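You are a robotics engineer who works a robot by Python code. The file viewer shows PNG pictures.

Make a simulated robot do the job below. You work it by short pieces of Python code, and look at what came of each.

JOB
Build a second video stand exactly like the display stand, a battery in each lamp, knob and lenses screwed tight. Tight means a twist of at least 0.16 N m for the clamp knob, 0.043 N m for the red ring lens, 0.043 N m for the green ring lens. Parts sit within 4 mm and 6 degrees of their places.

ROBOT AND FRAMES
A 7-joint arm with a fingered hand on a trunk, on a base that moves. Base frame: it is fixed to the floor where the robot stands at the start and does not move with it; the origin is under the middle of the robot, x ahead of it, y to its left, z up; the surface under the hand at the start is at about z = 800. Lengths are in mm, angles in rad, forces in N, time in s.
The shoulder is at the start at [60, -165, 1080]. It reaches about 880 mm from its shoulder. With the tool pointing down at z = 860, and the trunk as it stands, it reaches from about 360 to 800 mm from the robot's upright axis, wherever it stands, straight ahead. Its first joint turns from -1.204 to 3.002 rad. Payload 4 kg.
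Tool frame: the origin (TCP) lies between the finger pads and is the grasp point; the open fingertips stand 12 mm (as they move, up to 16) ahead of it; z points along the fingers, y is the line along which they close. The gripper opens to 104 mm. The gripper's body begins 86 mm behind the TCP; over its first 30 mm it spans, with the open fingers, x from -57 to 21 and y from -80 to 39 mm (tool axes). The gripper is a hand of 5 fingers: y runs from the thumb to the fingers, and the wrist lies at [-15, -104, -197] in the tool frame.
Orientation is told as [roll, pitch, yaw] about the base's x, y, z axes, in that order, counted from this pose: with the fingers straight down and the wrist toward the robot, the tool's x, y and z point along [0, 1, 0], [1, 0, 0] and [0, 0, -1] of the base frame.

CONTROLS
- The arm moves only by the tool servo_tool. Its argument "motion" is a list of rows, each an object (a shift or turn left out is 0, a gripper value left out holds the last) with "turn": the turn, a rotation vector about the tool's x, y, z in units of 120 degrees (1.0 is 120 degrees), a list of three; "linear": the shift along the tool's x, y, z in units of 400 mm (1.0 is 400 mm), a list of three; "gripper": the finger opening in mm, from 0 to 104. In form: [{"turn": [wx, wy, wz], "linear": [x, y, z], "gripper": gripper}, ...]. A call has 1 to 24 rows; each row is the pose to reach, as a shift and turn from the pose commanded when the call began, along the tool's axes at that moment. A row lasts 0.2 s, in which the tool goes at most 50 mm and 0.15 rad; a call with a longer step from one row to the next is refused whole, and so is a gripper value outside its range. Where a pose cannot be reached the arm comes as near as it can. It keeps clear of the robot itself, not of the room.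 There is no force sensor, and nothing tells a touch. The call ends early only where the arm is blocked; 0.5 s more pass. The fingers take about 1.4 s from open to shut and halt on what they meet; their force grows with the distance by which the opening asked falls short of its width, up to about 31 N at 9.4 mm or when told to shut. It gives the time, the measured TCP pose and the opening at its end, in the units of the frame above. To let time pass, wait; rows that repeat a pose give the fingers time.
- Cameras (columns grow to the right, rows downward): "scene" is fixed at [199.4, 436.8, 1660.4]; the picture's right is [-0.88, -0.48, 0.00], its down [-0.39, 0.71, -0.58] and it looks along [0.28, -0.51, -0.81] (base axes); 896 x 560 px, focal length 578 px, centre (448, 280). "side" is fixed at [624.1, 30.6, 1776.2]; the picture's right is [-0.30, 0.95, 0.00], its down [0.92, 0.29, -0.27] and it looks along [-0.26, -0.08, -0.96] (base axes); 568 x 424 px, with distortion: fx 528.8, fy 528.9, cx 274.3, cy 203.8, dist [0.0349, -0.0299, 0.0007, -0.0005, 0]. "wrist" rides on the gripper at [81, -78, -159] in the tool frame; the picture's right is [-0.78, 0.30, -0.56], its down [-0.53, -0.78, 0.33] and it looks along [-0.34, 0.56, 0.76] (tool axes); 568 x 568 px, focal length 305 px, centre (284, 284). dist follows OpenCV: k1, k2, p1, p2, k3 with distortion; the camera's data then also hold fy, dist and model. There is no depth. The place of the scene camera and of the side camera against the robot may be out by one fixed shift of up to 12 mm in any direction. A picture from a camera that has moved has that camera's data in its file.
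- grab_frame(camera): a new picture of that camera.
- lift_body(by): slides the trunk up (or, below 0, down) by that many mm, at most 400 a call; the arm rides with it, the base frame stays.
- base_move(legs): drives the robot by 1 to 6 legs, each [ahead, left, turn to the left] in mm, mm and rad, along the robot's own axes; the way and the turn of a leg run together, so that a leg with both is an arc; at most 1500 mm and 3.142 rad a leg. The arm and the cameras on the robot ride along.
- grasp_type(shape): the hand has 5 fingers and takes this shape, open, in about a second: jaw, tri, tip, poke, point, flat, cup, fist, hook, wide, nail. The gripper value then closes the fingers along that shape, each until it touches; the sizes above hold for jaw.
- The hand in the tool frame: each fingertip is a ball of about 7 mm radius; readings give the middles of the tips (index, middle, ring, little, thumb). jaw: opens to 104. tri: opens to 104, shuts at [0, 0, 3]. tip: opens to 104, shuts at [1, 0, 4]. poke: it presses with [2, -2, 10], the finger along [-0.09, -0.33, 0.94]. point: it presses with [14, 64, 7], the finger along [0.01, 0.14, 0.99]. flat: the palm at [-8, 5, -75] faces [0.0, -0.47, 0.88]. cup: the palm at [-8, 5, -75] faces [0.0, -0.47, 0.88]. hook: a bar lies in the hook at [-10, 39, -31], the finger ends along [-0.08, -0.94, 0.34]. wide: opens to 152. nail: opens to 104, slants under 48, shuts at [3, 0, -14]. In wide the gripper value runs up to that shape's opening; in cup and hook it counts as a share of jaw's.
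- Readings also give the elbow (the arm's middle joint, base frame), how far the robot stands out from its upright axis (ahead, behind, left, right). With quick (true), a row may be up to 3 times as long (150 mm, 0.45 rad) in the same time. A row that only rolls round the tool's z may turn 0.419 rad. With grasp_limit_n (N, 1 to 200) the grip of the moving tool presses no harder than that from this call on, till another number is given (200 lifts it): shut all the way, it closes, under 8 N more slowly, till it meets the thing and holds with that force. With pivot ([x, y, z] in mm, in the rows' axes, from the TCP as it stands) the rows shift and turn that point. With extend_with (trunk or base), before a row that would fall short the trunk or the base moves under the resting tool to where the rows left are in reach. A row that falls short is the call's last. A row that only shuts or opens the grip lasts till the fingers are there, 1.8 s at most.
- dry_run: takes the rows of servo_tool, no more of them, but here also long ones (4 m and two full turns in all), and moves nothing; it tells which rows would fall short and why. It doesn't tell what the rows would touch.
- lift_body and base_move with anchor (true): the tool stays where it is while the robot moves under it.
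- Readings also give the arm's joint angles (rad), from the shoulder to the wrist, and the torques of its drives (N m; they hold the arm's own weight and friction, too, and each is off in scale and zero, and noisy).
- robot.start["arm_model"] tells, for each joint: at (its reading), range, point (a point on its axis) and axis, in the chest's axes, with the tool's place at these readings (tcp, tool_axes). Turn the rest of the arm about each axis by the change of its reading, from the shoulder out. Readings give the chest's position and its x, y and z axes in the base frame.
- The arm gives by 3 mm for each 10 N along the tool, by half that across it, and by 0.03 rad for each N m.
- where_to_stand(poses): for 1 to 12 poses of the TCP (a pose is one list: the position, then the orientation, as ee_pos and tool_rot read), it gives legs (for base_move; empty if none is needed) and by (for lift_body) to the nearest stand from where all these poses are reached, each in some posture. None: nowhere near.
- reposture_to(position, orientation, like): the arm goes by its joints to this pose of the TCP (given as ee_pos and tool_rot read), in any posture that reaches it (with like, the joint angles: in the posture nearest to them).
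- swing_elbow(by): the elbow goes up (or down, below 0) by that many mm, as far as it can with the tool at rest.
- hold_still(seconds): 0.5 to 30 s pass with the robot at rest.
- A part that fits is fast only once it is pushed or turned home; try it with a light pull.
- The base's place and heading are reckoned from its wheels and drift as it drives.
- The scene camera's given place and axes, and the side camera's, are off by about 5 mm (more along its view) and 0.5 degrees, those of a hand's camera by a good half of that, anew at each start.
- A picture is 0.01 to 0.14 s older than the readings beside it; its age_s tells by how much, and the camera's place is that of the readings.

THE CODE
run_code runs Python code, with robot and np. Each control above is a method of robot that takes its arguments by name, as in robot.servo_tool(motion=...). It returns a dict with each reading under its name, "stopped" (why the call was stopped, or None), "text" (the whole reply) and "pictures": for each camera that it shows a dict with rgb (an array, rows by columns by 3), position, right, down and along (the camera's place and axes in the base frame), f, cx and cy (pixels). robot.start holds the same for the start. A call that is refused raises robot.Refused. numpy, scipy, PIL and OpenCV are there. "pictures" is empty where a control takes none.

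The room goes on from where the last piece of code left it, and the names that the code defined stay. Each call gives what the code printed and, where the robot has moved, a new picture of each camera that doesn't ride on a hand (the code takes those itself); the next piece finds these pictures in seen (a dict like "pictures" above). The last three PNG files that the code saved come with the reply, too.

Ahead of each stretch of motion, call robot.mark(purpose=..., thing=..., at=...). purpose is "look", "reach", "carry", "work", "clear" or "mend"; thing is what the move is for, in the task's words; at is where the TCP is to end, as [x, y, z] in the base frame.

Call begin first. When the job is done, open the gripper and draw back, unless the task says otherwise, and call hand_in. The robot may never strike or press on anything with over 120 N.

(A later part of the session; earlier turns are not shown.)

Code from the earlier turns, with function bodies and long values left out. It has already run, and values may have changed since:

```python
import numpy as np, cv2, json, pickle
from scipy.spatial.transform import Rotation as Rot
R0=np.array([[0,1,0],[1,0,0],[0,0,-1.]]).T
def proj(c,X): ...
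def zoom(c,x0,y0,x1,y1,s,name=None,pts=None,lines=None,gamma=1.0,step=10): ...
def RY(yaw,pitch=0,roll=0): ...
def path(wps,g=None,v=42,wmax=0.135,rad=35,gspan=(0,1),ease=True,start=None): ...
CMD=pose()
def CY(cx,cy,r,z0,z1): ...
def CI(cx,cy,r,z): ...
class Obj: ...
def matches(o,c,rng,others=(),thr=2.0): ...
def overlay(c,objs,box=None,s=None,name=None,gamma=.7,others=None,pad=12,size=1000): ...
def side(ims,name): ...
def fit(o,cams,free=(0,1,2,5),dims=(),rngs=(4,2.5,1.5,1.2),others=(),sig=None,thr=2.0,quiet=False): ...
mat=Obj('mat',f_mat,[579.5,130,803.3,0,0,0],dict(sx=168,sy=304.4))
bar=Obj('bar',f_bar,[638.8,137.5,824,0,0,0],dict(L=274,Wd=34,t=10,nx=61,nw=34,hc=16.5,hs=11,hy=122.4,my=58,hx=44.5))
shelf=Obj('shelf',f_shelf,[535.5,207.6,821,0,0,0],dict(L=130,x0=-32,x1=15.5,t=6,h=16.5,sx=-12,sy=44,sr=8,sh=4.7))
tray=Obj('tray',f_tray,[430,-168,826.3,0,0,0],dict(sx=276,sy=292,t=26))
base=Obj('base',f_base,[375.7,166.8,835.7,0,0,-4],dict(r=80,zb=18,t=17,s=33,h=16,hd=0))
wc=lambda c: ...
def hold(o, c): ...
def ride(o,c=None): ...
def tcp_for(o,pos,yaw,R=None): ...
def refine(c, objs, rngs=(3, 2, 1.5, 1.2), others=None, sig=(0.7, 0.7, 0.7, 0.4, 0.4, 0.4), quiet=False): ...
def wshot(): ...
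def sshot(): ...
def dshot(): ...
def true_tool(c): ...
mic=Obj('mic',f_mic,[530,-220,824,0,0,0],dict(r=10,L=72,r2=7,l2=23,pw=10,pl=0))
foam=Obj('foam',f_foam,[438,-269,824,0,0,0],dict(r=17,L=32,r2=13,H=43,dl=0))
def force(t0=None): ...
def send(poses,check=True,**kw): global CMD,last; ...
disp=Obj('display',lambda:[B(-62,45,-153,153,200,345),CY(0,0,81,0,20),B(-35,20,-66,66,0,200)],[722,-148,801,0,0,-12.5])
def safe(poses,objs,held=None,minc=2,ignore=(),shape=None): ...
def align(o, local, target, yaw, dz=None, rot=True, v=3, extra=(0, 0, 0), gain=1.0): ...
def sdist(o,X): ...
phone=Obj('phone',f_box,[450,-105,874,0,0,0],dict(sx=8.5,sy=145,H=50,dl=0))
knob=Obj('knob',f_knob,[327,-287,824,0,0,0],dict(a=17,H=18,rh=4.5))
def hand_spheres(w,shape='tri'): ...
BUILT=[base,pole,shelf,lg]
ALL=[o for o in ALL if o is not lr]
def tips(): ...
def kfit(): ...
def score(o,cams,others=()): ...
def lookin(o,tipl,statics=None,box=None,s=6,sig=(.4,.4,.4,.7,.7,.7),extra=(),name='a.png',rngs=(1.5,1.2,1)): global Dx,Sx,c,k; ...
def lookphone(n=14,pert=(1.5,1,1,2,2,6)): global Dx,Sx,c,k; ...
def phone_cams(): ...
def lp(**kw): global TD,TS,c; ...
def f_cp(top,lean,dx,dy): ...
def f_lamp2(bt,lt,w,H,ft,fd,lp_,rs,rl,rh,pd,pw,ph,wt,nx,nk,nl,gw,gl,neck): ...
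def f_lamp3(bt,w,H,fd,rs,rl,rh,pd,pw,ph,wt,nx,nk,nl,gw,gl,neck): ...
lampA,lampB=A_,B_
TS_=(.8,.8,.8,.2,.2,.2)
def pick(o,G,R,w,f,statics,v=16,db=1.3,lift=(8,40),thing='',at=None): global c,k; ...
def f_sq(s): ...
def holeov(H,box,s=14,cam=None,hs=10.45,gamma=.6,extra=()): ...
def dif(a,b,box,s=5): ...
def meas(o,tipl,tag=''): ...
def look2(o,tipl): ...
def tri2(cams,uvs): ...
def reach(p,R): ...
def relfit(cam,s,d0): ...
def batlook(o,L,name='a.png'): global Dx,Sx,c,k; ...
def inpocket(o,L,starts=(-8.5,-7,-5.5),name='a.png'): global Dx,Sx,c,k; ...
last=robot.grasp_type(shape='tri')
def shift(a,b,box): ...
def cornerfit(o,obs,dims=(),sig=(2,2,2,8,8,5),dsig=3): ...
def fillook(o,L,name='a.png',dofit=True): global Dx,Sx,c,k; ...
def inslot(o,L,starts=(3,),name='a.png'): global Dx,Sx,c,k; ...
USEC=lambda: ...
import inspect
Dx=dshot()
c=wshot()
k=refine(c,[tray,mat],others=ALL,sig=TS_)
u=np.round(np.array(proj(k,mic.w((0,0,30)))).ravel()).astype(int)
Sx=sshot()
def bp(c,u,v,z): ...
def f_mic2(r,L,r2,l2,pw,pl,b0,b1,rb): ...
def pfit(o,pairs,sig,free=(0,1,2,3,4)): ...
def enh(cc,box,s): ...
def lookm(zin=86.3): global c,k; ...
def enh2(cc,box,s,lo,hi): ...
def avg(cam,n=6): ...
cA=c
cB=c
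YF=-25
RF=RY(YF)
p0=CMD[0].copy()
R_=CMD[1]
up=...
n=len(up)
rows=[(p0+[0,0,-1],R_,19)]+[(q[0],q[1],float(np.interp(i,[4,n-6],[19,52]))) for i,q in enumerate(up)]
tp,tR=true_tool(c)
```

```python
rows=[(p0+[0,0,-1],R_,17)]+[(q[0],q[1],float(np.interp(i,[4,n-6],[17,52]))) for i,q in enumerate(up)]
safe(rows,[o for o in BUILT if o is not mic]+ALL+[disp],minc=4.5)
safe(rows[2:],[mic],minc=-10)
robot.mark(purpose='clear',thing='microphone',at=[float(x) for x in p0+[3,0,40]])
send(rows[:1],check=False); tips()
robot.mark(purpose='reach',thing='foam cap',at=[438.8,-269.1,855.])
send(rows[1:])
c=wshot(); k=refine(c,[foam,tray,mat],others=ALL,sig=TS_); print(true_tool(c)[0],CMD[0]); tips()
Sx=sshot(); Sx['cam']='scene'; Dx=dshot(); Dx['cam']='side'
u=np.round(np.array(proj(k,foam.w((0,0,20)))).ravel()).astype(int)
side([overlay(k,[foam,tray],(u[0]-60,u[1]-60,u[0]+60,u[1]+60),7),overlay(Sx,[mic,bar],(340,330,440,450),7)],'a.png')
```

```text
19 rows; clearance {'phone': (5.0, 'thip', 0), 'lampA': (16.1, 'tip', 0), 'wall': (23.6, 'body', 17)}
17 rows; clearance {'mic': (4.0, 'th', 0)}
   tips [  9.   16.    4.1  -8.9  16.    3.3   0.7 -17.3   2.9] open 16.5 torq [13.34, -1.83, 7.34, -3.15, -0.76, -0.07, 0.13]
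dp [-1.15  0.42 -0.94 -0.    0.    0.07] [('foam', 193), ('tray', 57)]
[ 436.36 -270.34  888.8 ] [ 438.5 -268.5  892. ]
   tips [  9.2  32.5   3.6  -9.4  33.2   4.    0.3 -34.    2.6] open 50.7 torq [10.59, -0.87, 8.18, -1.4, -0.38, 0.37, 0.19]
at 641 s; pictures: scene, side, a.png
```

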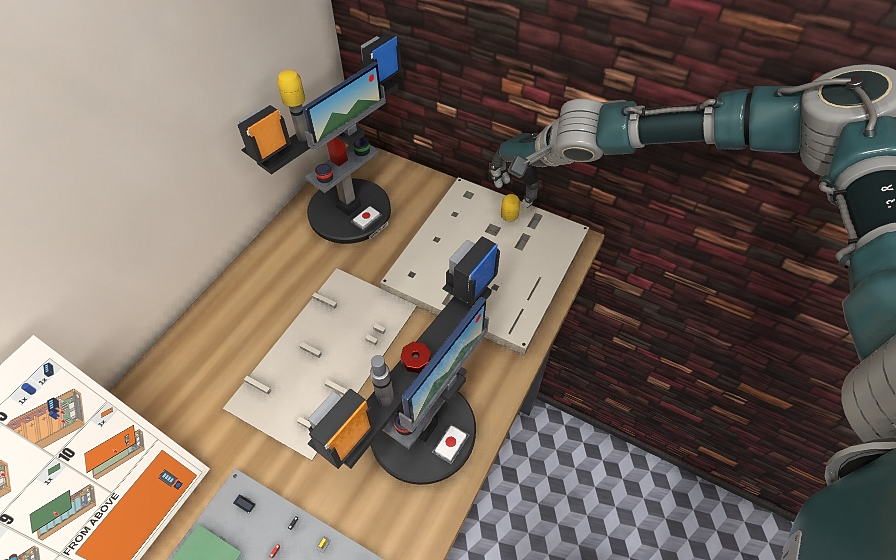

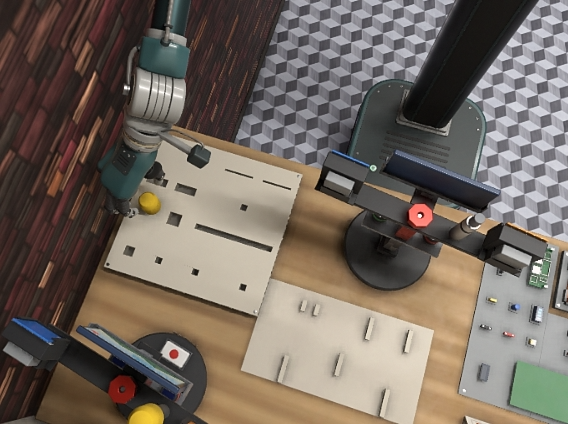

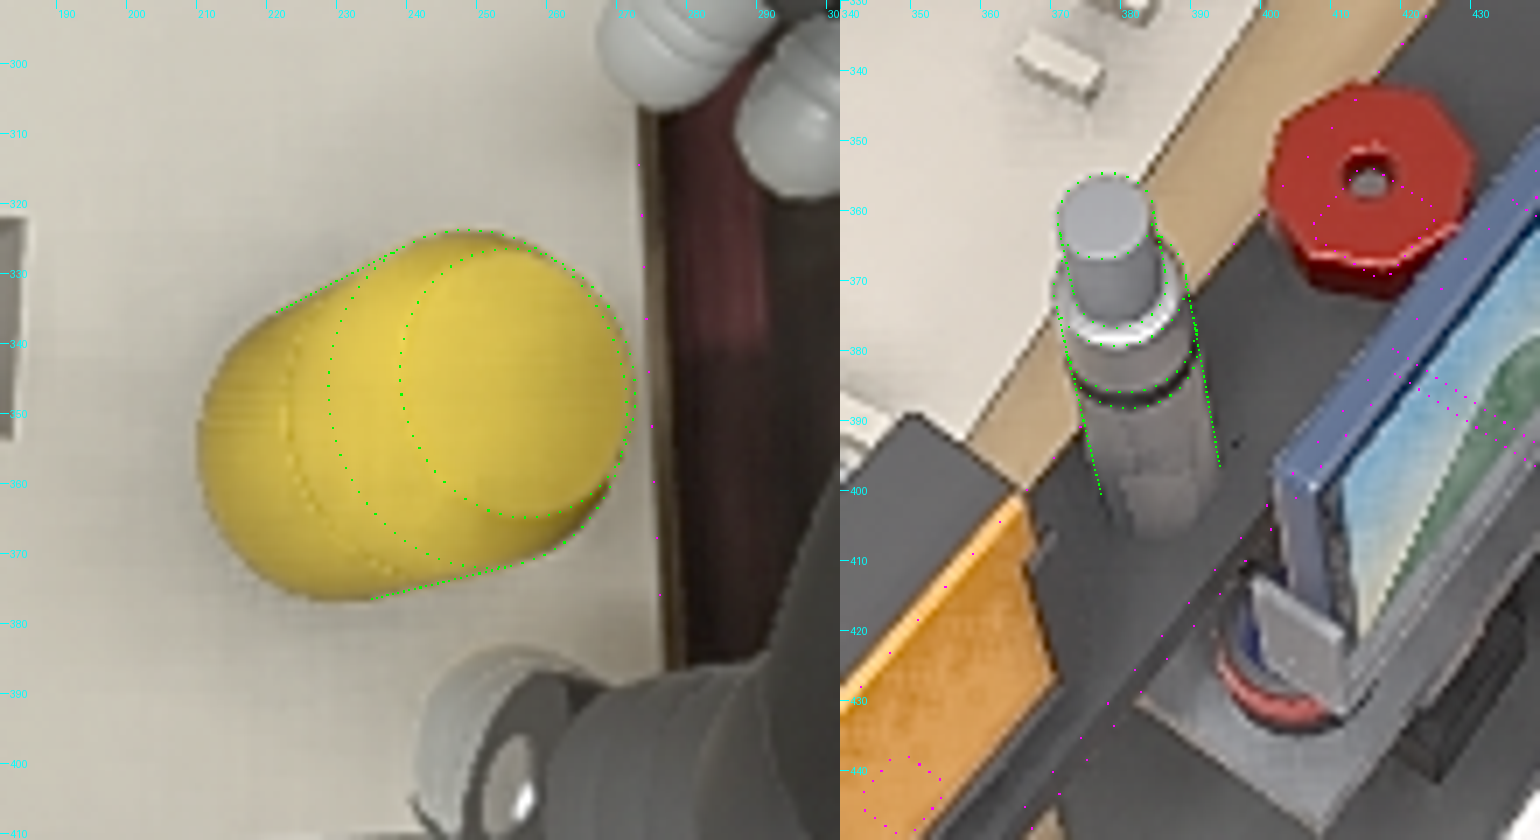

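```python
mic.dims['pl']=0
fit(mic,[Sx,Dx],free=range(5),rngs=(1.5,1.2,1),sig=[1,1,2,1,1],others=BUILT)
G=np.array([438.8,-269.1,852.5])+RF@np.array([0,0,0])
pick(foam,G,RF,51,11,[tray,mat],lift=(8,34),thing='foam cap',at=(385.2,224.9,1125))
c=wshot(); k=refine(c,[tray,mat],others=ALL,sig=TS_); ride(foam,c); print(foam.pose)
u=np.round(np.array(proj(k,foam.w((0,0,10)))).ravel()).astype(int); print(u)
Sx=sshot(); Sx['cam']='scene'
us=np.round(np.array(proj(Sx,foam.w((0,0,10)))).ravel()).astype(int)
side([overlay(k,[foam],(u[0]-60,u[1]-50,u[0]+60,u[1]+50),8),overlay(Sx,[foam],(us[0]-30,us[1]-40,us[0]+30,us[1]+40),10)],'a.png')
```

```text
mic [ 385.69  225.15 1022.59    0.16    0.05   -6.8 ] {'r': 9.85, 'L': 71.55, 'r2': 6.93, 'l2': 22.37, 'pw': 10.0, 'pl': 0.0, 'b0': 50.09, 'b1': 55.76, 'rb': 9.96} sd [0.42 0.4  0.42 0.3  0.38] [('sc', 189, 0.21), ('si', 110, 0.21)]
 t 642.1 pos [ 441.6 -269.1  852.9] rpy [ -0.11   0.17 -25.04] | meas-cmd [ 0.66 -1.84 -2.8 ] [-0.02  0.42 -0.04] | open 50.7 elbow [58.5, -229.7, 1209.4]
dp [-0.73 -0.22 -0.24 -0.    0.01  0.  ] [('foam', 184), ('tray', 45)]
at [ 441.04 -269.01  852.92] left [-2.24 -0.09 -0.42]
   tips [  9.2  16.9   4.6  -9.7  19.9   4.1   0.1 -23.4   3.3] open 24.8 torq [10.55, 0.16, 7.58, -1.69, -0.27, 0.42, 0.15]
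foam [ 438.77 -269.16  823.01    1.57    0.3     0.03] {'r': 16.84, 'L': 34.51, 'r2': 13.06, 'H': 42.27, 'dl': 0.0} sd [0.39 0.47 0.92 0.58 0.59 2.  ] [('wr', 129, 0.27)]
in hand foam [-0.76  0.68 29.63] [ 1.57  0.07 25.1 ]
 t 645.2 pos [ 438.6 -267.1  887.2] rpy [ -0.11   0.17 -25.15] | meas-cmd [-0.1   0.25 -2.09] [-0.02  0.42 -0.15] | open 23.6 elbow [42.0, -234.7, 1217.8]
   tips [  9.2  16.9   4.6  -9.3  19.2   3.9   0.1 -23.4   3.3] open 23.6 torq [10.09, -0.68, 7.81, -1.56, -0.23, 0.42, 0.11]
dp [-0.8  -0.51  0.01  0.    0.   -0.  ] [('tray', 53)]
[ 439.28 -269.02  857.16    1.55    0.25    0.01]
[262 348]
at 645 s; pictures: scene, side, a.png
```

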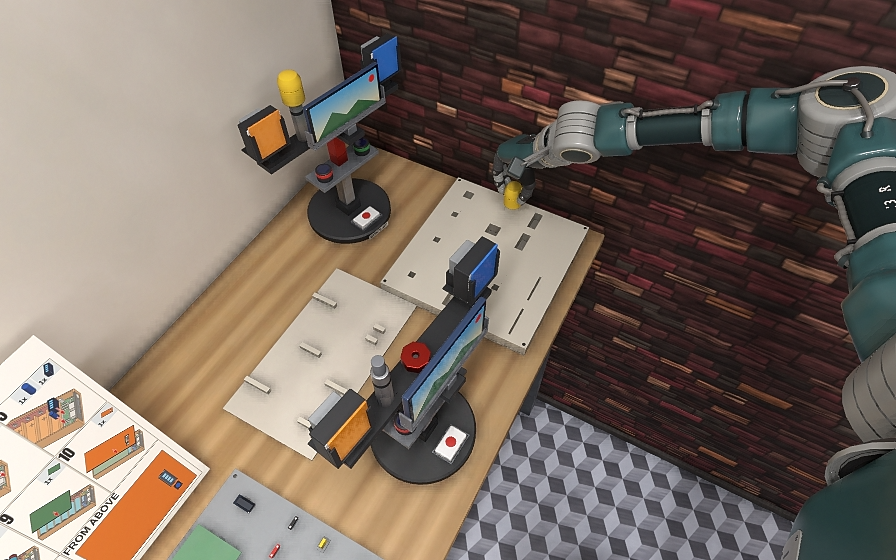

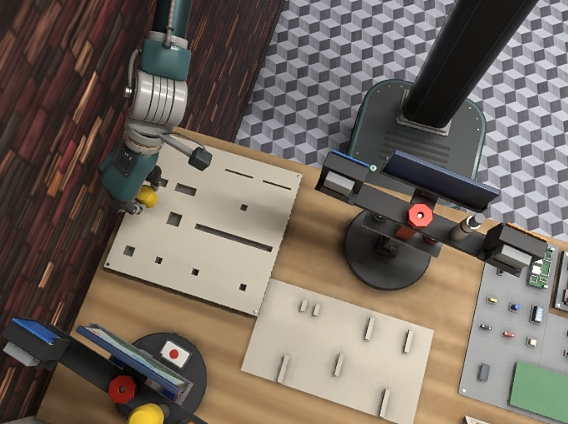

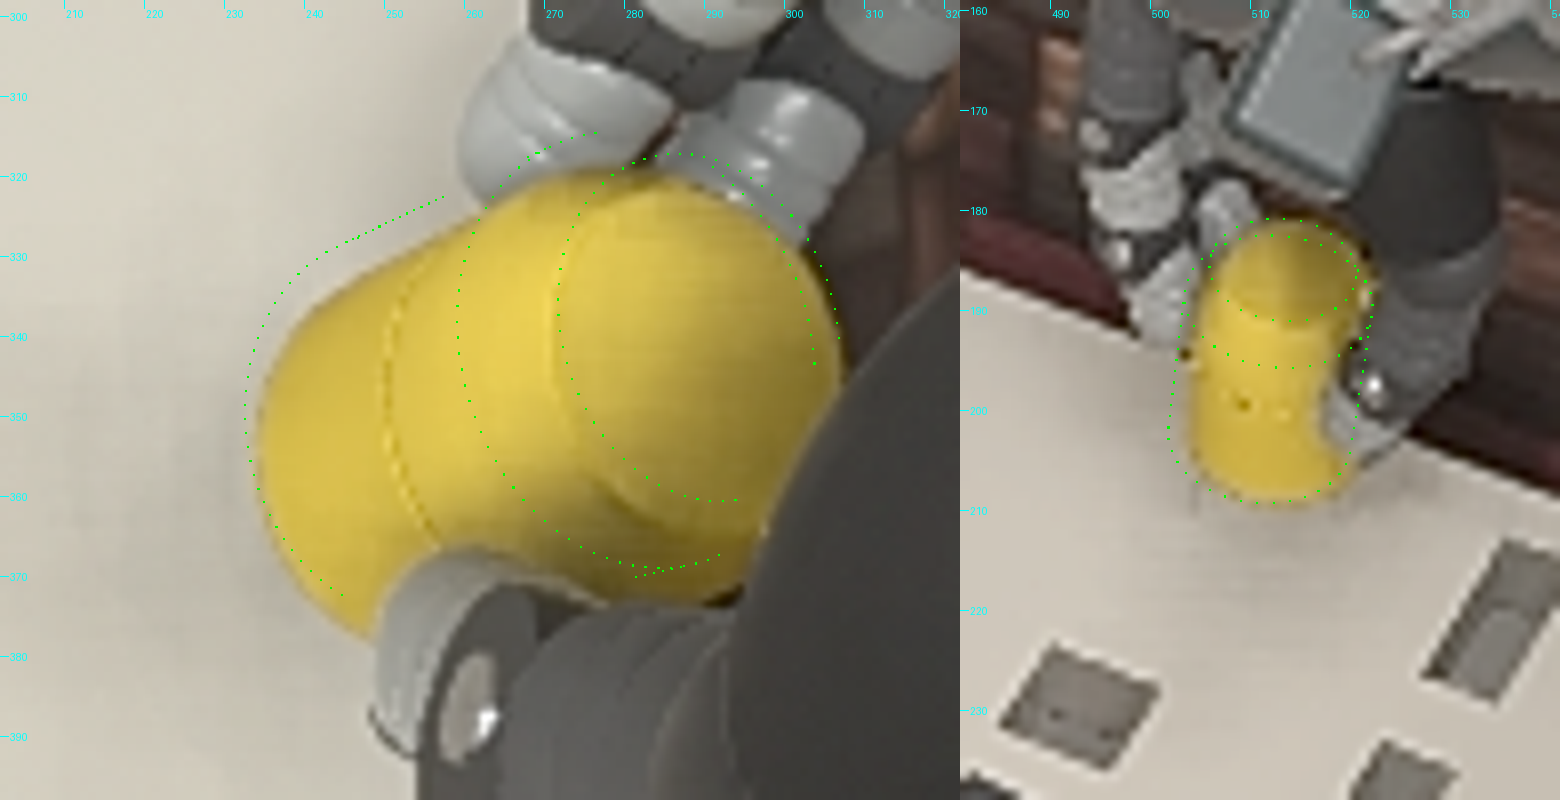

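```python
ALL[:]=[o for o in ALL if o is not foam]
pfit(foam,[(k,(0,0,42.27),(288.7,342.3),.5),(k,(0,0,0),(257.5,356.5),.7)],[5,5,.5,3,3])
fit(foam,[k,Sx],free=range(5),rngs=(2,1.5,1.2,1),sig=[2,2,1,2,2],others=[tray]); hold(foam,c)
side([overlay(k,[foam],(u[0]-60,u[1]-50,u[0]+60,u[1]+50),8),overlay(Sx,[foam],(us[0]-30,us[1]-40,us[0]+30,us[1]+40),10)],'a.png')
# display mic + foam for the seat height
dm=Obj('dmic',f_mic2,[0]*6,**mic.dims) if False else None
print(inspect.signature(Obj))
zoom(Sx,270,60,320,150,10,'b.png')
```

```text
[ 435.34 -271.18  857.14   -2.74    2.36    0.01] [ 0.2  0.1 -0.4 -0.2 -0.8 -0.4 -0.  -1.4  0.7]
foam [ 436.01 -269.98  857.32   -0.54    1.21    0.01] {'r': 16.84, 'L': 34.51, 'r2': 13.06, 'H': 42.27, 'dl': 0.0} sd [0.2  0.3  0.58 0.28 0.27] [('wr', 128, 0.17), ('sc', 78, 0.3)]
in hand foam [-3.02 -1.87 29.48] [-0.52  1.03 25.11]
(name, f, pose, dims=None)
at 645 s; pictures: a.png, b.png
```

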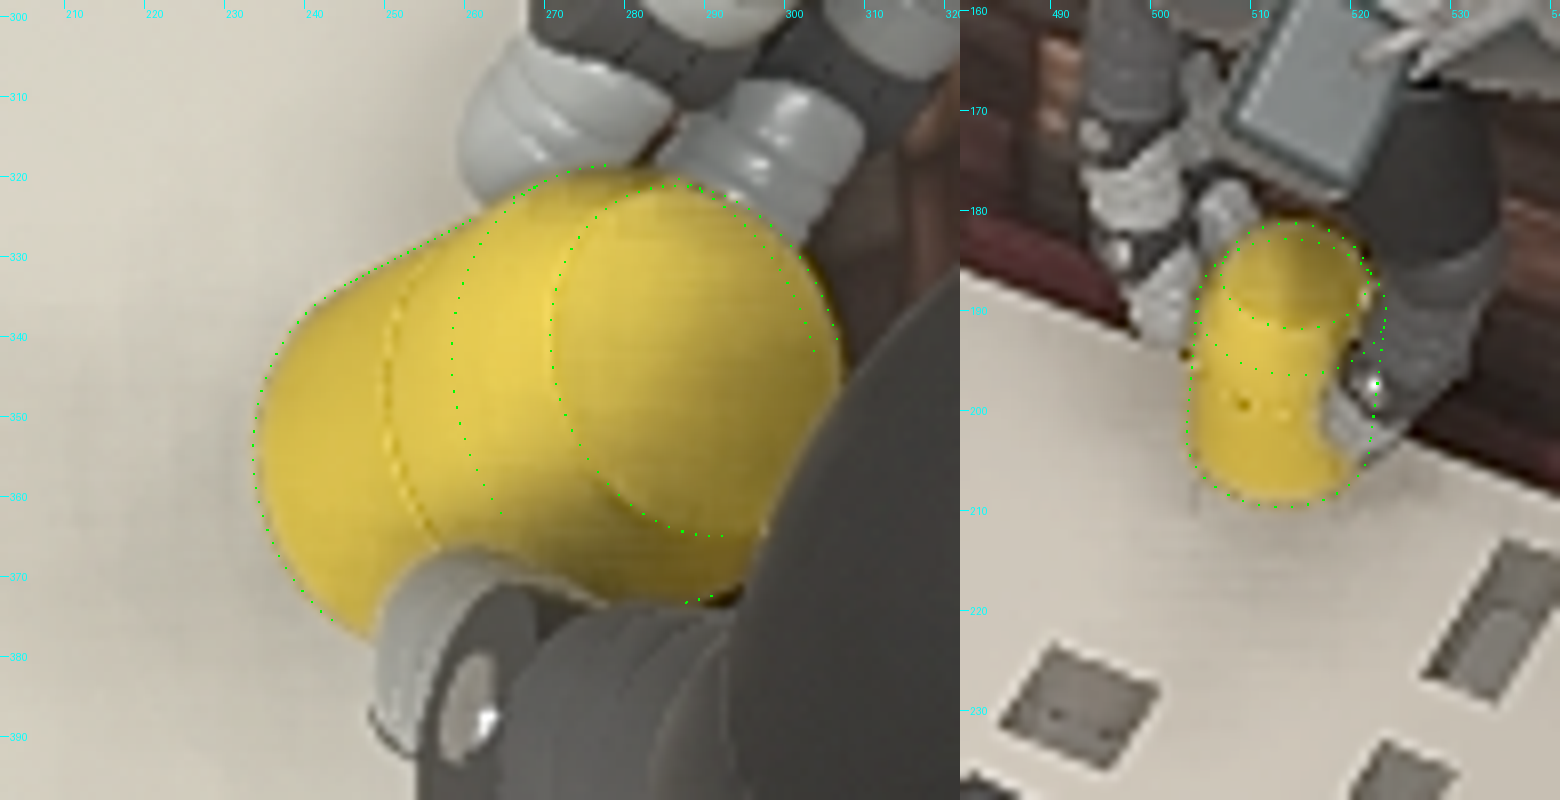

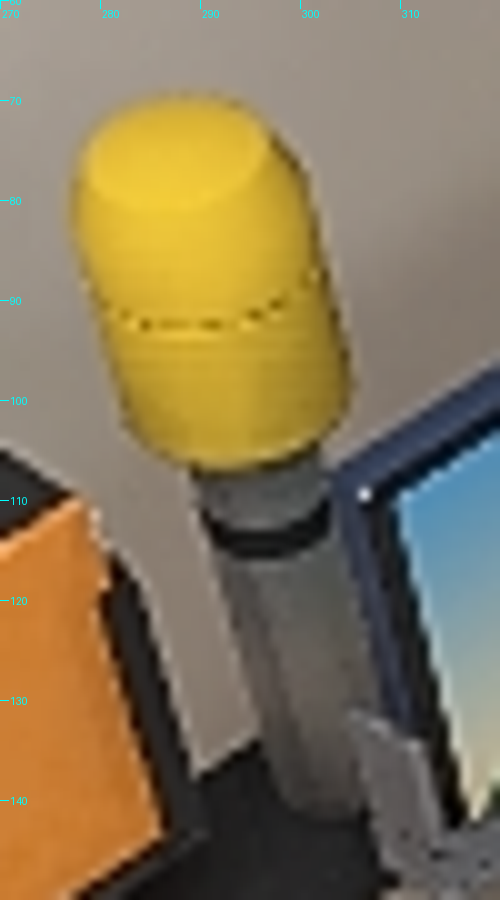

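```python
def f_foam2(r,L,r2,H,dl,zs): return [CY(0,0,r,-dl,zs),CY(0,0,r,zs,L),CI(0,0,r2,H)]
foam.f=f_foam2; foam.dims['zs']=21.
fit(foam,[k,Sx],free=range(5),dims=('zs',),rngs=(2,1.5,1.2,1),sig=[1,1,1,1,1,3],others=[tray]); hold(foam,c)
md=dict(mic.dims); fd=dict(foam.dims)
def f_dm(h): return [CY(0,0,md['r'],0,md['L']),CY(0,0,md['rb'],md['b0'],md['b1']),CY(0,0,fd['r'],h,h+fd['zs']),CY(0,0,fd['r'],h+fd['zs'],h+fd['L']),CI(0,0,fd['r2'],h+fd['H'])]
P=bp(Sx,287.6,75.5,1141); print(P)
dm=Obj('dmic',f_dm,[P[0],P[1],1023.5,0,0,0],dict(h=75.))
Dx=dshot(); Dx['cam']='side'
fit(dm,[Sx,Dx],free=(0,1,2),dims=('h',),rngs=(3,2,1.5,1),sig=[10,10,10,10])
ud=np.round(np.array(proj(Dx,dm.w((0,0,100)))).ravel()).astype(int); print(ud)
side([overlay(Sx,[dm],(270,60,320,150),10),overlay(Dx,[dm],(120,384,180,424),10),overlay(k,[foam],(220,305,320,395),7)],'a.png')
```

```text
foam [ 436.05 -270.    857.25   -0.51    1.23    0.01] {'r': 16.84, 'L': 34.51, 'r2': 13.06, 'H': 42.27, 'dl': 0.0, 'zs': 23.91} sd [0.19 0.28 0.53 0.28 0.26 0.28] [('wr', 165, 0.18), ('sc', 106, 0.32)]
in hand foam [-3.02 -1.82 29.55] [-0.5   1.05 25.11]
[ 732.18  -87.11 1141.  ]
dmic [ 730.98  -86.07 1023.77    0.      0.      0.  ] {'h': 76.8} sd [0.23 0.24 0.57 0.57] [('sc', 205, 0.15), ('si', 37, 0.38)]
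[148 418]
at 645 s; pictures: a.png
```

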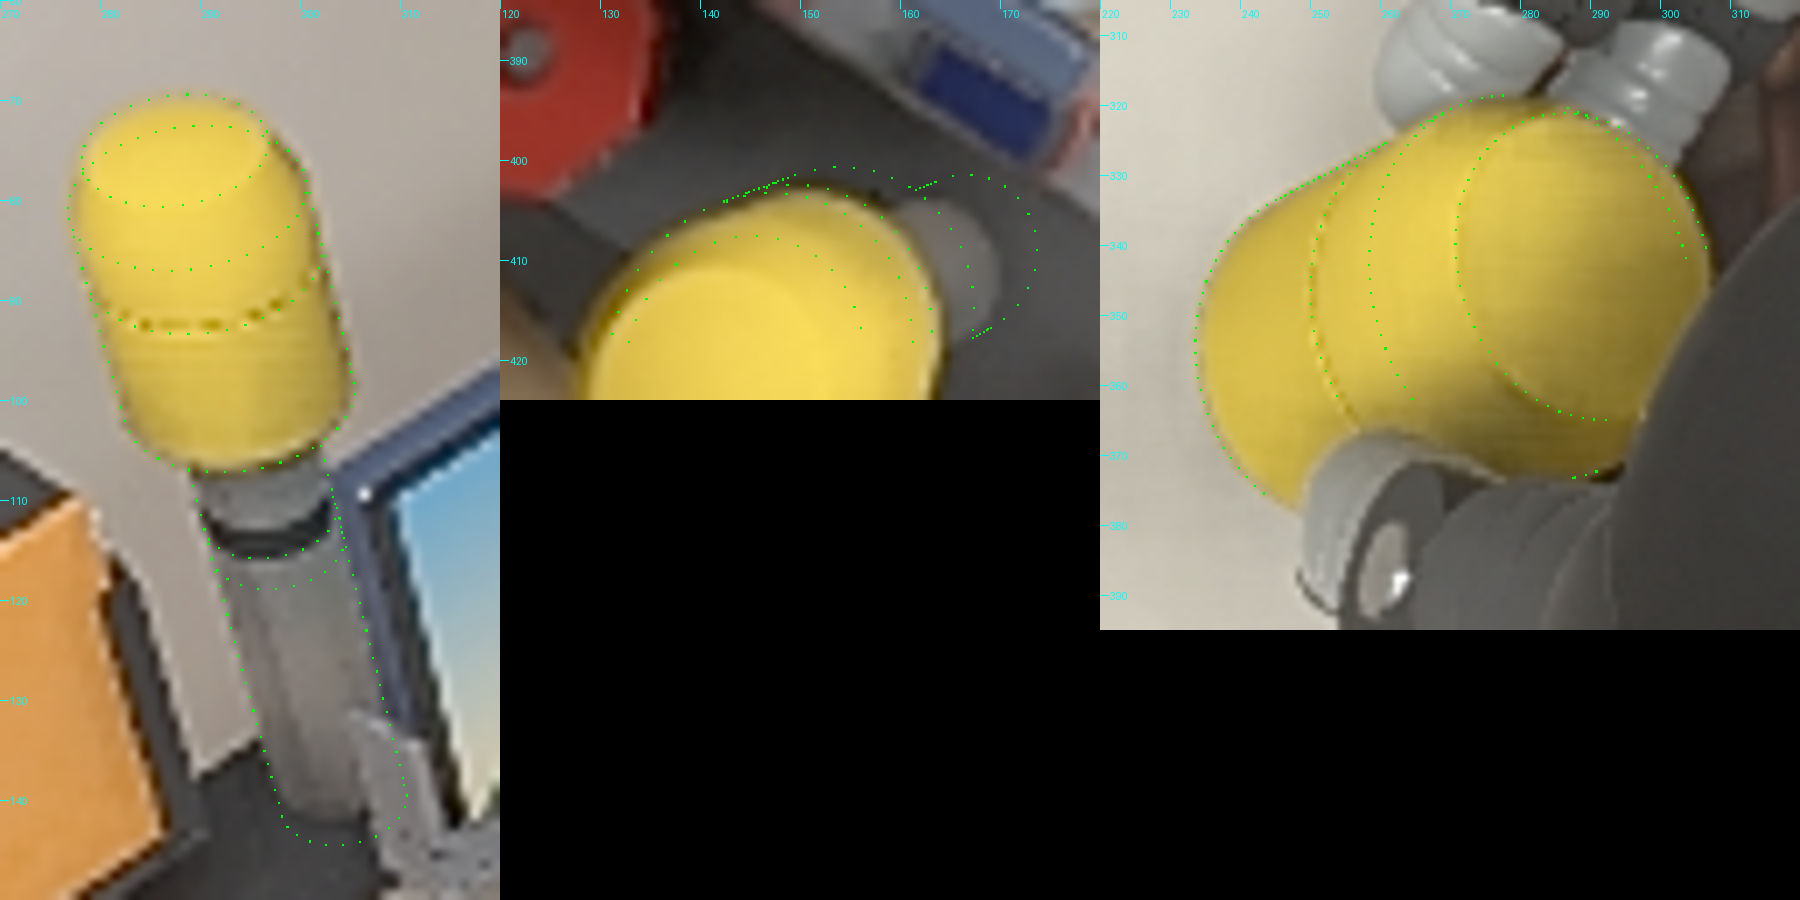

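```python
dm.dims['h']=71.5; P=bp(Sx,287.6,75.5,1137.5); dm.pose[:3]=[P[0],P[1],1023.7]
fit(dm,[Sx,Dx],free=(0,1,2),dims=('h',),rngs=(1.5,1),sig=[10,10,10,2])
ovd=overlay(Sx,[dm],(270,60,320,150),10)
MT=mic.w((0,0,93.9)); MS=mic.w((0,0,71.55)); print(MT,MS)
pF,RFo=tcp_for(foam,MS,0); print(pF,np.degrees(Rot.from_matrix(RFo@R0.T).as_euler('xyz')))
hov=pF+[0,0,22.4+11]-np.array([3,-1.5,-2.5])
ps=path([(np.array([440,-255,1000.]),RF),(np.array([440,-130,1150.]),RF),(np.array([420,80,1178.]),RFo),(hov+[3,-14,14],RFo),(hov,RFo)],v=40,rad=35)
safe(ps,BUILT+ALL+[disp],held=foam,minc=9)
robot.mark(purpose='carry',thing='foam cap',at=[float(x) for x in pF])
send(ps); TQ0=np.array(last['joint torques'])
def lookf():
    global c,k,Sx,Dx
    c=wshot(); st=[mic,bar,knob,base,shelf,lampA,mat]; oth=BUILT+[foam,mat]
    ride(foam,c); k=refine(c,st,others=oth,quiet=True); ride(foam,c); k=refine(c,st,others=oth,rngs=(1.5,1.2,1),quiet=True); ride(foam,c)
    fit(foam,[k],free=range(5),rngs=(2,1.5,1.2,1),sig=[1,1,.1,1.5,1.5],others=BUILT,quiet=True); tt=true_tool(c)
    print('dp',c['dp']*[1,1,1,57,57,57]); print(foam.pose,'stem top',MT,'tcp',tt[0],'cmd',CMD[0],'inh',tt[1].T@(foam.pose[:3]-tt[0]),'F',force()); tips()
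    return side([overlay(k,[foam]+st,(110,240,350,480),4),overlay(k,[foam,mic],(190,310,310,400),8)],'a.png')
lampA=[o for o in BUILT if o.name=='lampA'][0]
lookf(); ovd.save('b.png')
```

```text
dmic [ 735.43  -90.11 1024.57    0.      0.      0.  ] {'h': 71.64} sd [0.18 0.2  0.41 0.42] [('sc', 212, 0.18), ('si', 86, 0.25)]
[ 385.74  224.88 1116.49] [ 385.73  224.95 1094.14]
[ 388.12  226.65 1123.75] [  0.9   -0.74 -25.12]
18 rows; clearance {'mic': (15.0, 'held', 17)}
Traceback (most recent call last):
  File "code297", line 19, in <module>
    lookf(); ovd.save('b.png')
    ~~~~~^^
  File "code297", line 14, in lookf
    ride(foam,c); k=refine(c,st,others=oth,quiet=True); ride(foam,c); k=refine(c,st,others=oth,rngs=(1.5,1.2,1),quiet=True); ride(foam,c)
                    ~~~~~~^^^^^^^^^^^^^^^^^^^^^^^^^^^^
  File "code23", line 8, in refine
    x=least_squares(f,x,loss='cauchy',f_scale=max(1,rng*.8)).x
      ~~~~~~~~~~~~~^^^^^^^^^^^^^^^^^^^^^^^^^^^^^^^^^^^^^^^^^
  File "code23", line 7, in <lambda>
    f=lambda x:np.r_[np.concatenate([mres(o,wcam(c,None,x*U),m)/.35 for o,m in ms]),3*x/np.array(sig)]
                     ~~~~~~~~~~~~~~^^^^^^^^^^^^^^^^^^^^^^^^^^^^^^^^^^^^^^^^^^^^^^^^
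ValueError: need at least one array to concatenate
at 649 s; pictures: scene, side
```

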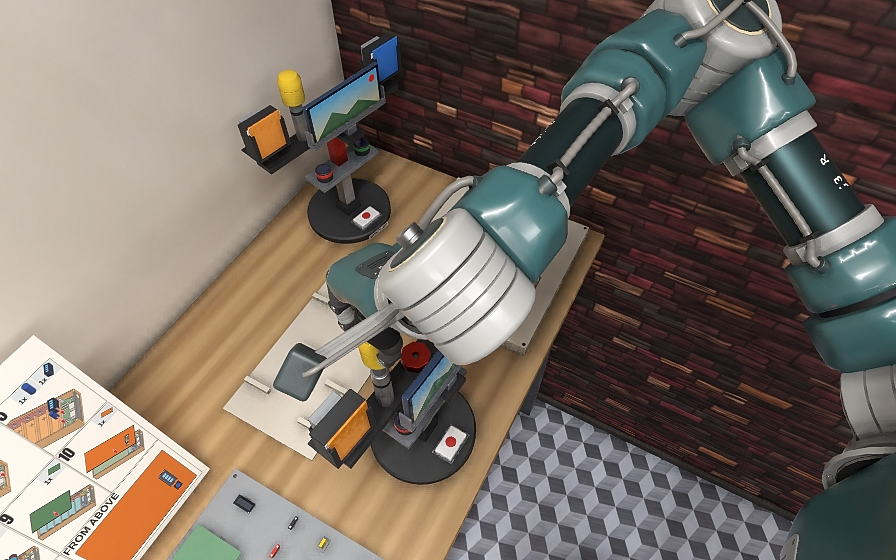

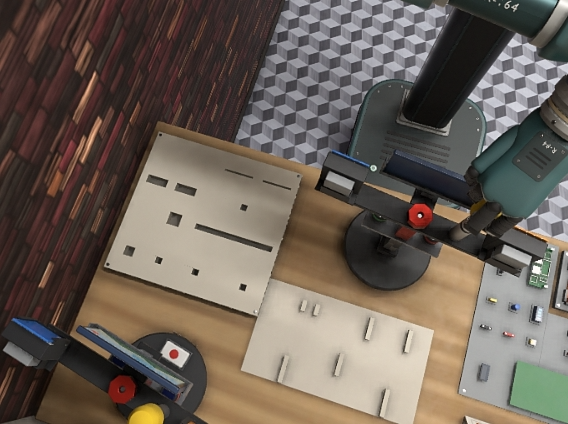

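```python
print(c['tool'],c.get('dp'),c['mask'].mean(),foam.pose)
k=wc(c)
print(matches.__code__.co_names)
print([(o.name,matches(o,k,3,BUILT+[foam,mat]) is None) for o in [mic,bar,knob,base,shelf,lampA,mat]])
side([overlay(k,[foam,mic,bar],(0,0,568,568),2),ovd],'a.png')
```

```text
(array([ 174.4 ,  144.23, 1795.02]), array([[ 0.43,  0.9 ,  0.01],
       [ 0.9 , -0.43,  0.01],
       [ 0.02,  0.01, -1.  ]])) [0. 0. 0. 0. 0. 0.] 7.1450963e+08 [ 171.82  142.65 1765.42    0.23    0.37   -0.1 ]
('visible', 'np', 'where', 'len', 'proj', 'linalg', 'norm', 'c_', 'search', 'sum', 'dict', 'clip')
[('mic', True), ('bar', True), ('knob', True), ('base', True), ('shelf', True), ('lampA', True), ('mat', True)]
at 649 s; pictures: a.png
```

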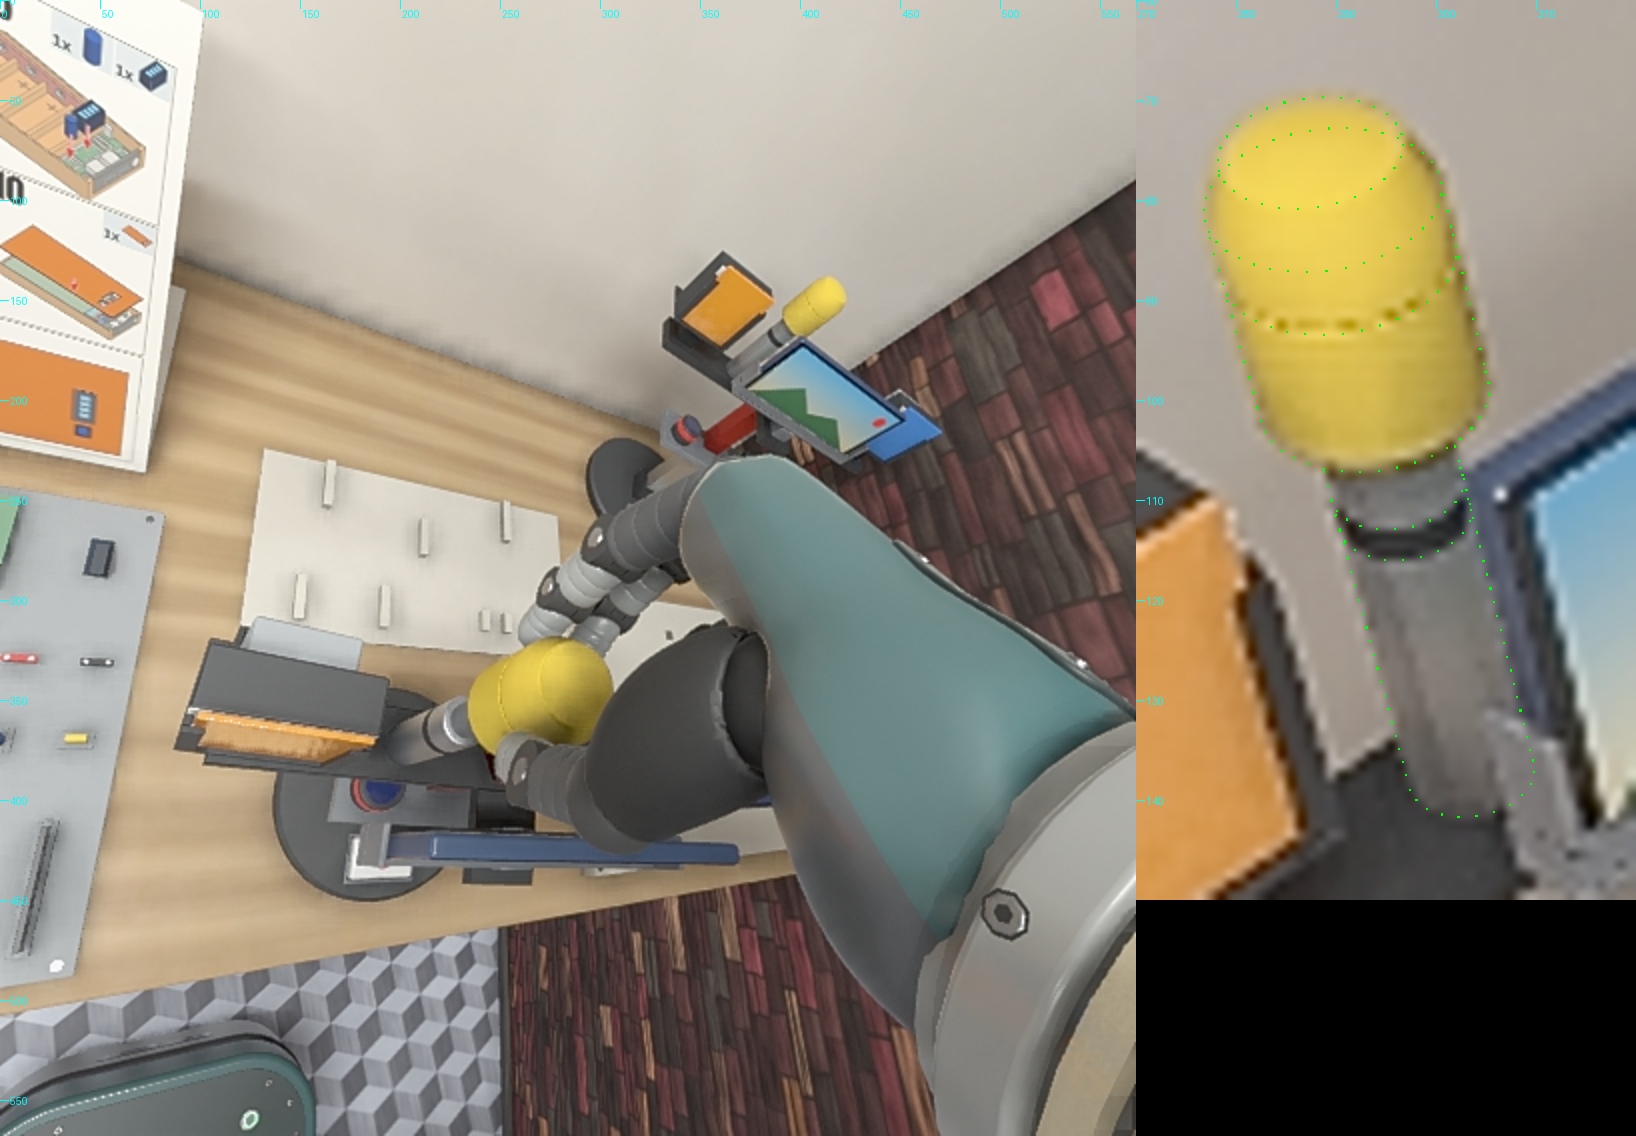

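```python
STEMTOP=mic.w((0,0,93.9))
MT=cB['tool'][1].T@(cB['position']-cB['tool'][0]); print(MT, cA['tool'][1].T@(cA['position']-cA['tool'][0]))
def lookf():
    global c,k,Sx,Dx
    c=wshot(); st=[mic,bar,knob,base,shelf,lampA,mat]; oth=BUILT+[foam,mat]
    ride(foam,c); k=refine(c,st,others=oth,quiet=True); ride(foam,c); k=refine(c,st,others=oth,rngs=(1.5,1.2,1),quiet=True); ride(foam,c)
    fit(foam,[k],free=range(5),rngs=(2,1.5,1.2,1),sig=[1,1,.1,1.5,1.5],others=BUILT,quiet=True); tt=true_tool(c)
    Sx=sshot(); Sx['cam']='scene'
    print('dp',c['dp']*[1,1,1,57,57,57]); print(foam.pose,'stem top',STEMTOP,'tcp',tt[0],'cmd',CMD[0],'inh',tt[1].T@(foam.pose[:3]-tt[0]),'F',force()); tips()
    return side([overlay(k,[foam,mic],(185,310,315,400),9),overlay(Sx,[foam,mic],(345,325,410,415),9)],'a.png')
lookf()
```

```text
[  80.1   -78.87 -159.36] [  80.1   -78.87 -159.36]
dp [ 2.04 -0.9  -2.09  0.12  0.19  0.11]
[ 384.33  223.04 1128.85   -0.62    0.46    0.01] stem top [ 385.74  224.88 1116.49] tcp [ 386.55  224.87 1158.45] cmd [ 385.12  228.15 1159.65] inh [-3.1  -1.28 29.55] F [-0. -0. -0.]
   tips [  9.2  16.9   4.6  -9.3  19.2   3.9   0.1 -23.4   3.3] open 23.5 torq [13.85, -1.45, 7.32, -3.28, -0.7, -0.17, 0.14]
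at 649 s; pictures: a.png
```

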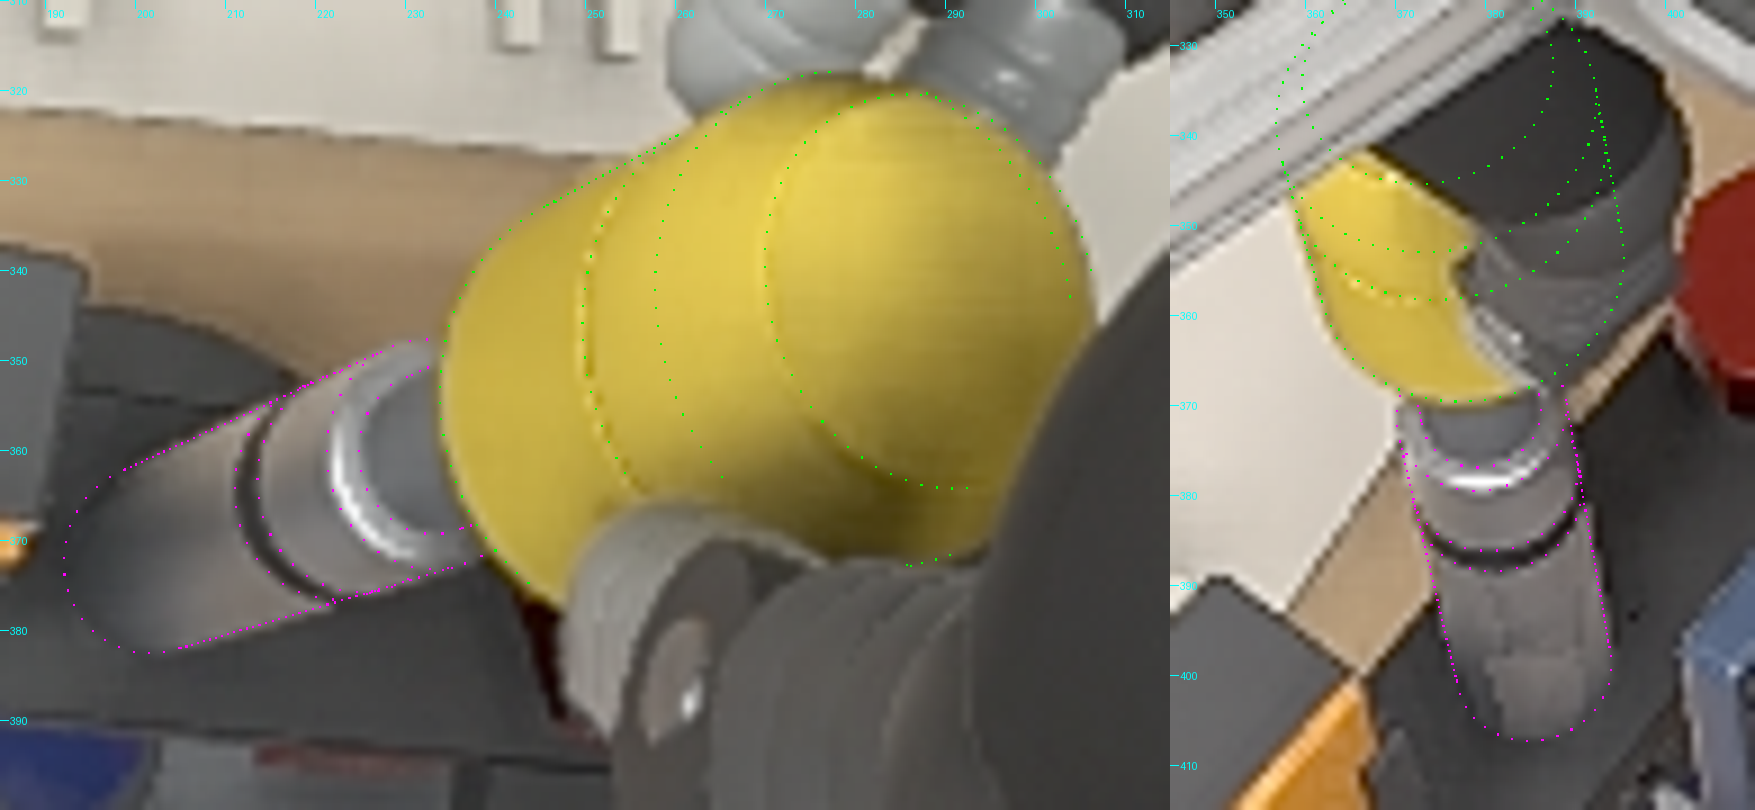

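```python
hold(foam,c)
align(foam,(0,0,0),STEMTOP,0,dz=[-4,-9],rot=False,v=3)
lookf()
```

```text
in hand foam [-3.1  -1.28 29.55] [-1.45  0.95 25.11]
correct [1.4  1.84 0.  ] [0. 0. 0.]
 t 650.5 pos [ 388.3  229.4 1149.7] rpy [  0.97  -0.29 -25.1 ] | meas-cmd [ 1.78 -0.6  -0.95] [0.26 0.38 0.02] | open 23.5 elbow [221.7, -54.1, 1360.2]
dp [ 1.86 -0.62 -3.24  0.18  0.17  0.14]
[ 388.08  226.45 1117.34   -0.69    0.35    0.16] stem top [ 385.74  224.88 1116.49] tcp [ 390.19  228.35 1146.94] cmd [ 386.52  230.   1150.65] inh [-3.15 -1.13 29.55] F [-1.13 -0.9   0.48]
   tips [  9.2  16.9   4.6  -9.3  19.2   3.9   0.1 -23.4   3.3] open 23.5 torq [13.92, -2.06, 7.09, -3.67, -0.77, -0.25, 0.18]
at 650 s; pictures: scene, side, a.png
```

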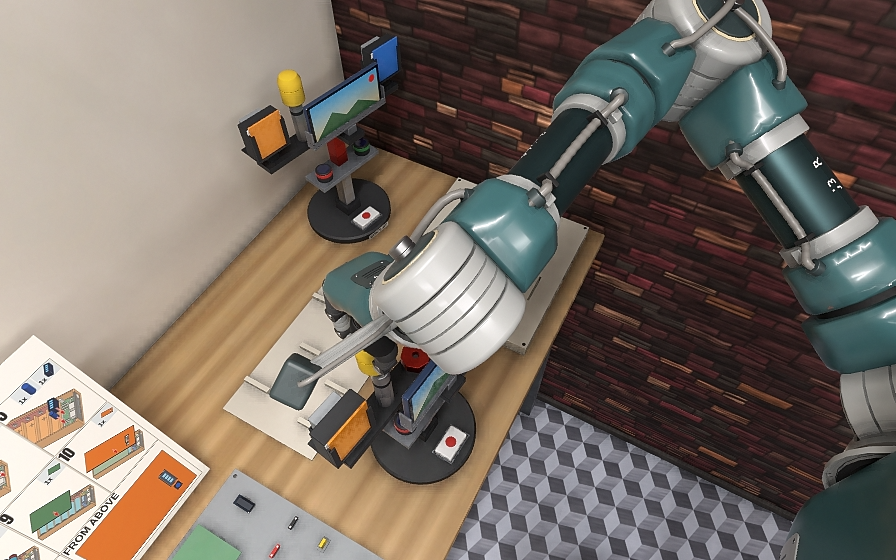

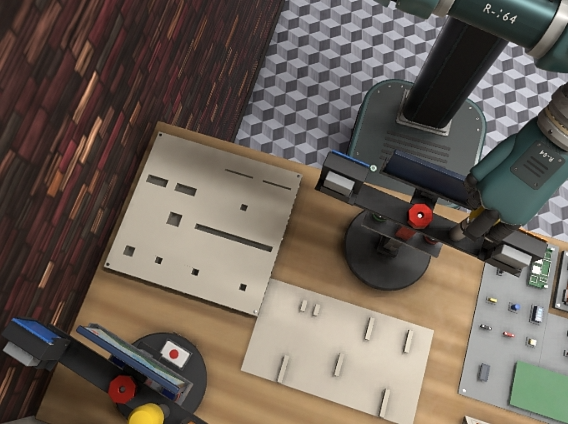

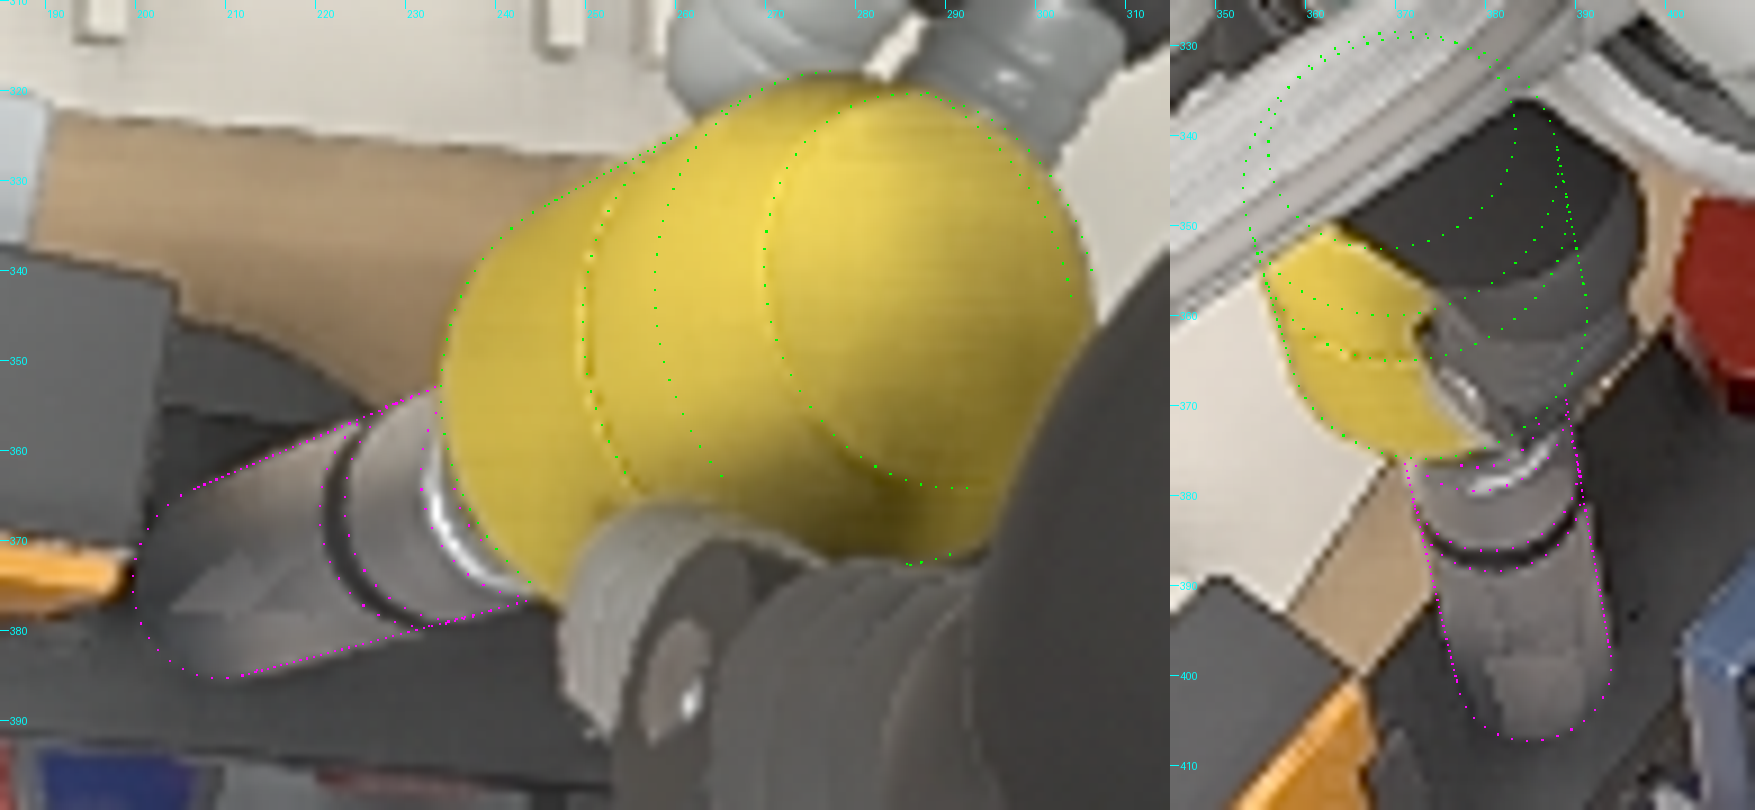

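```python
hold(foam,c); TQ0=np.array(last['joint torques'])
align(foam,(0,0,0),STEMTOP,0,dz=[0],rot=False,v=3,gain=.9)
lookf()
```

```text
in hand foam [-3.15 -1.13 29.55] [-1.62  0.82 25.11]
correct [-2.11 -1.41  0.  ] [0. 0. 0.]
 t 651.0 pos [ 386.1  227.5 1150.2] rpy [  0.97  -0.29 -25.1 ] | meas-cmd [ 1.68 -1.08 -0.45] [0.26 0.38 0.02] | open 23.5 elbow [222.1, -58.4, 1361.3]
dp [ 1.43 -1.25 -2.38  0.25  0.17  0.06]
[ 385.68  224.43 1117.85   -0.59    0.37    0.05] stem top [ 385.74  224.88 1116.49] tcp [ 387.83  226.28 1147.46] cmd [ 384.42  228.58 1150.65] inh [-3.18 -1.19 29.55] F [ 1.46  0.86 -1.54]
   tips [  9.2  16.9   4.6  -9.3  19.2   3.9   0.1 -23.4   3.3] open 23.5 torq [14.39, -1.6, 7.55, -3.42, -0.67, -0.29, 0.12]
at 651 s; pictures: scene, side, a.png
```

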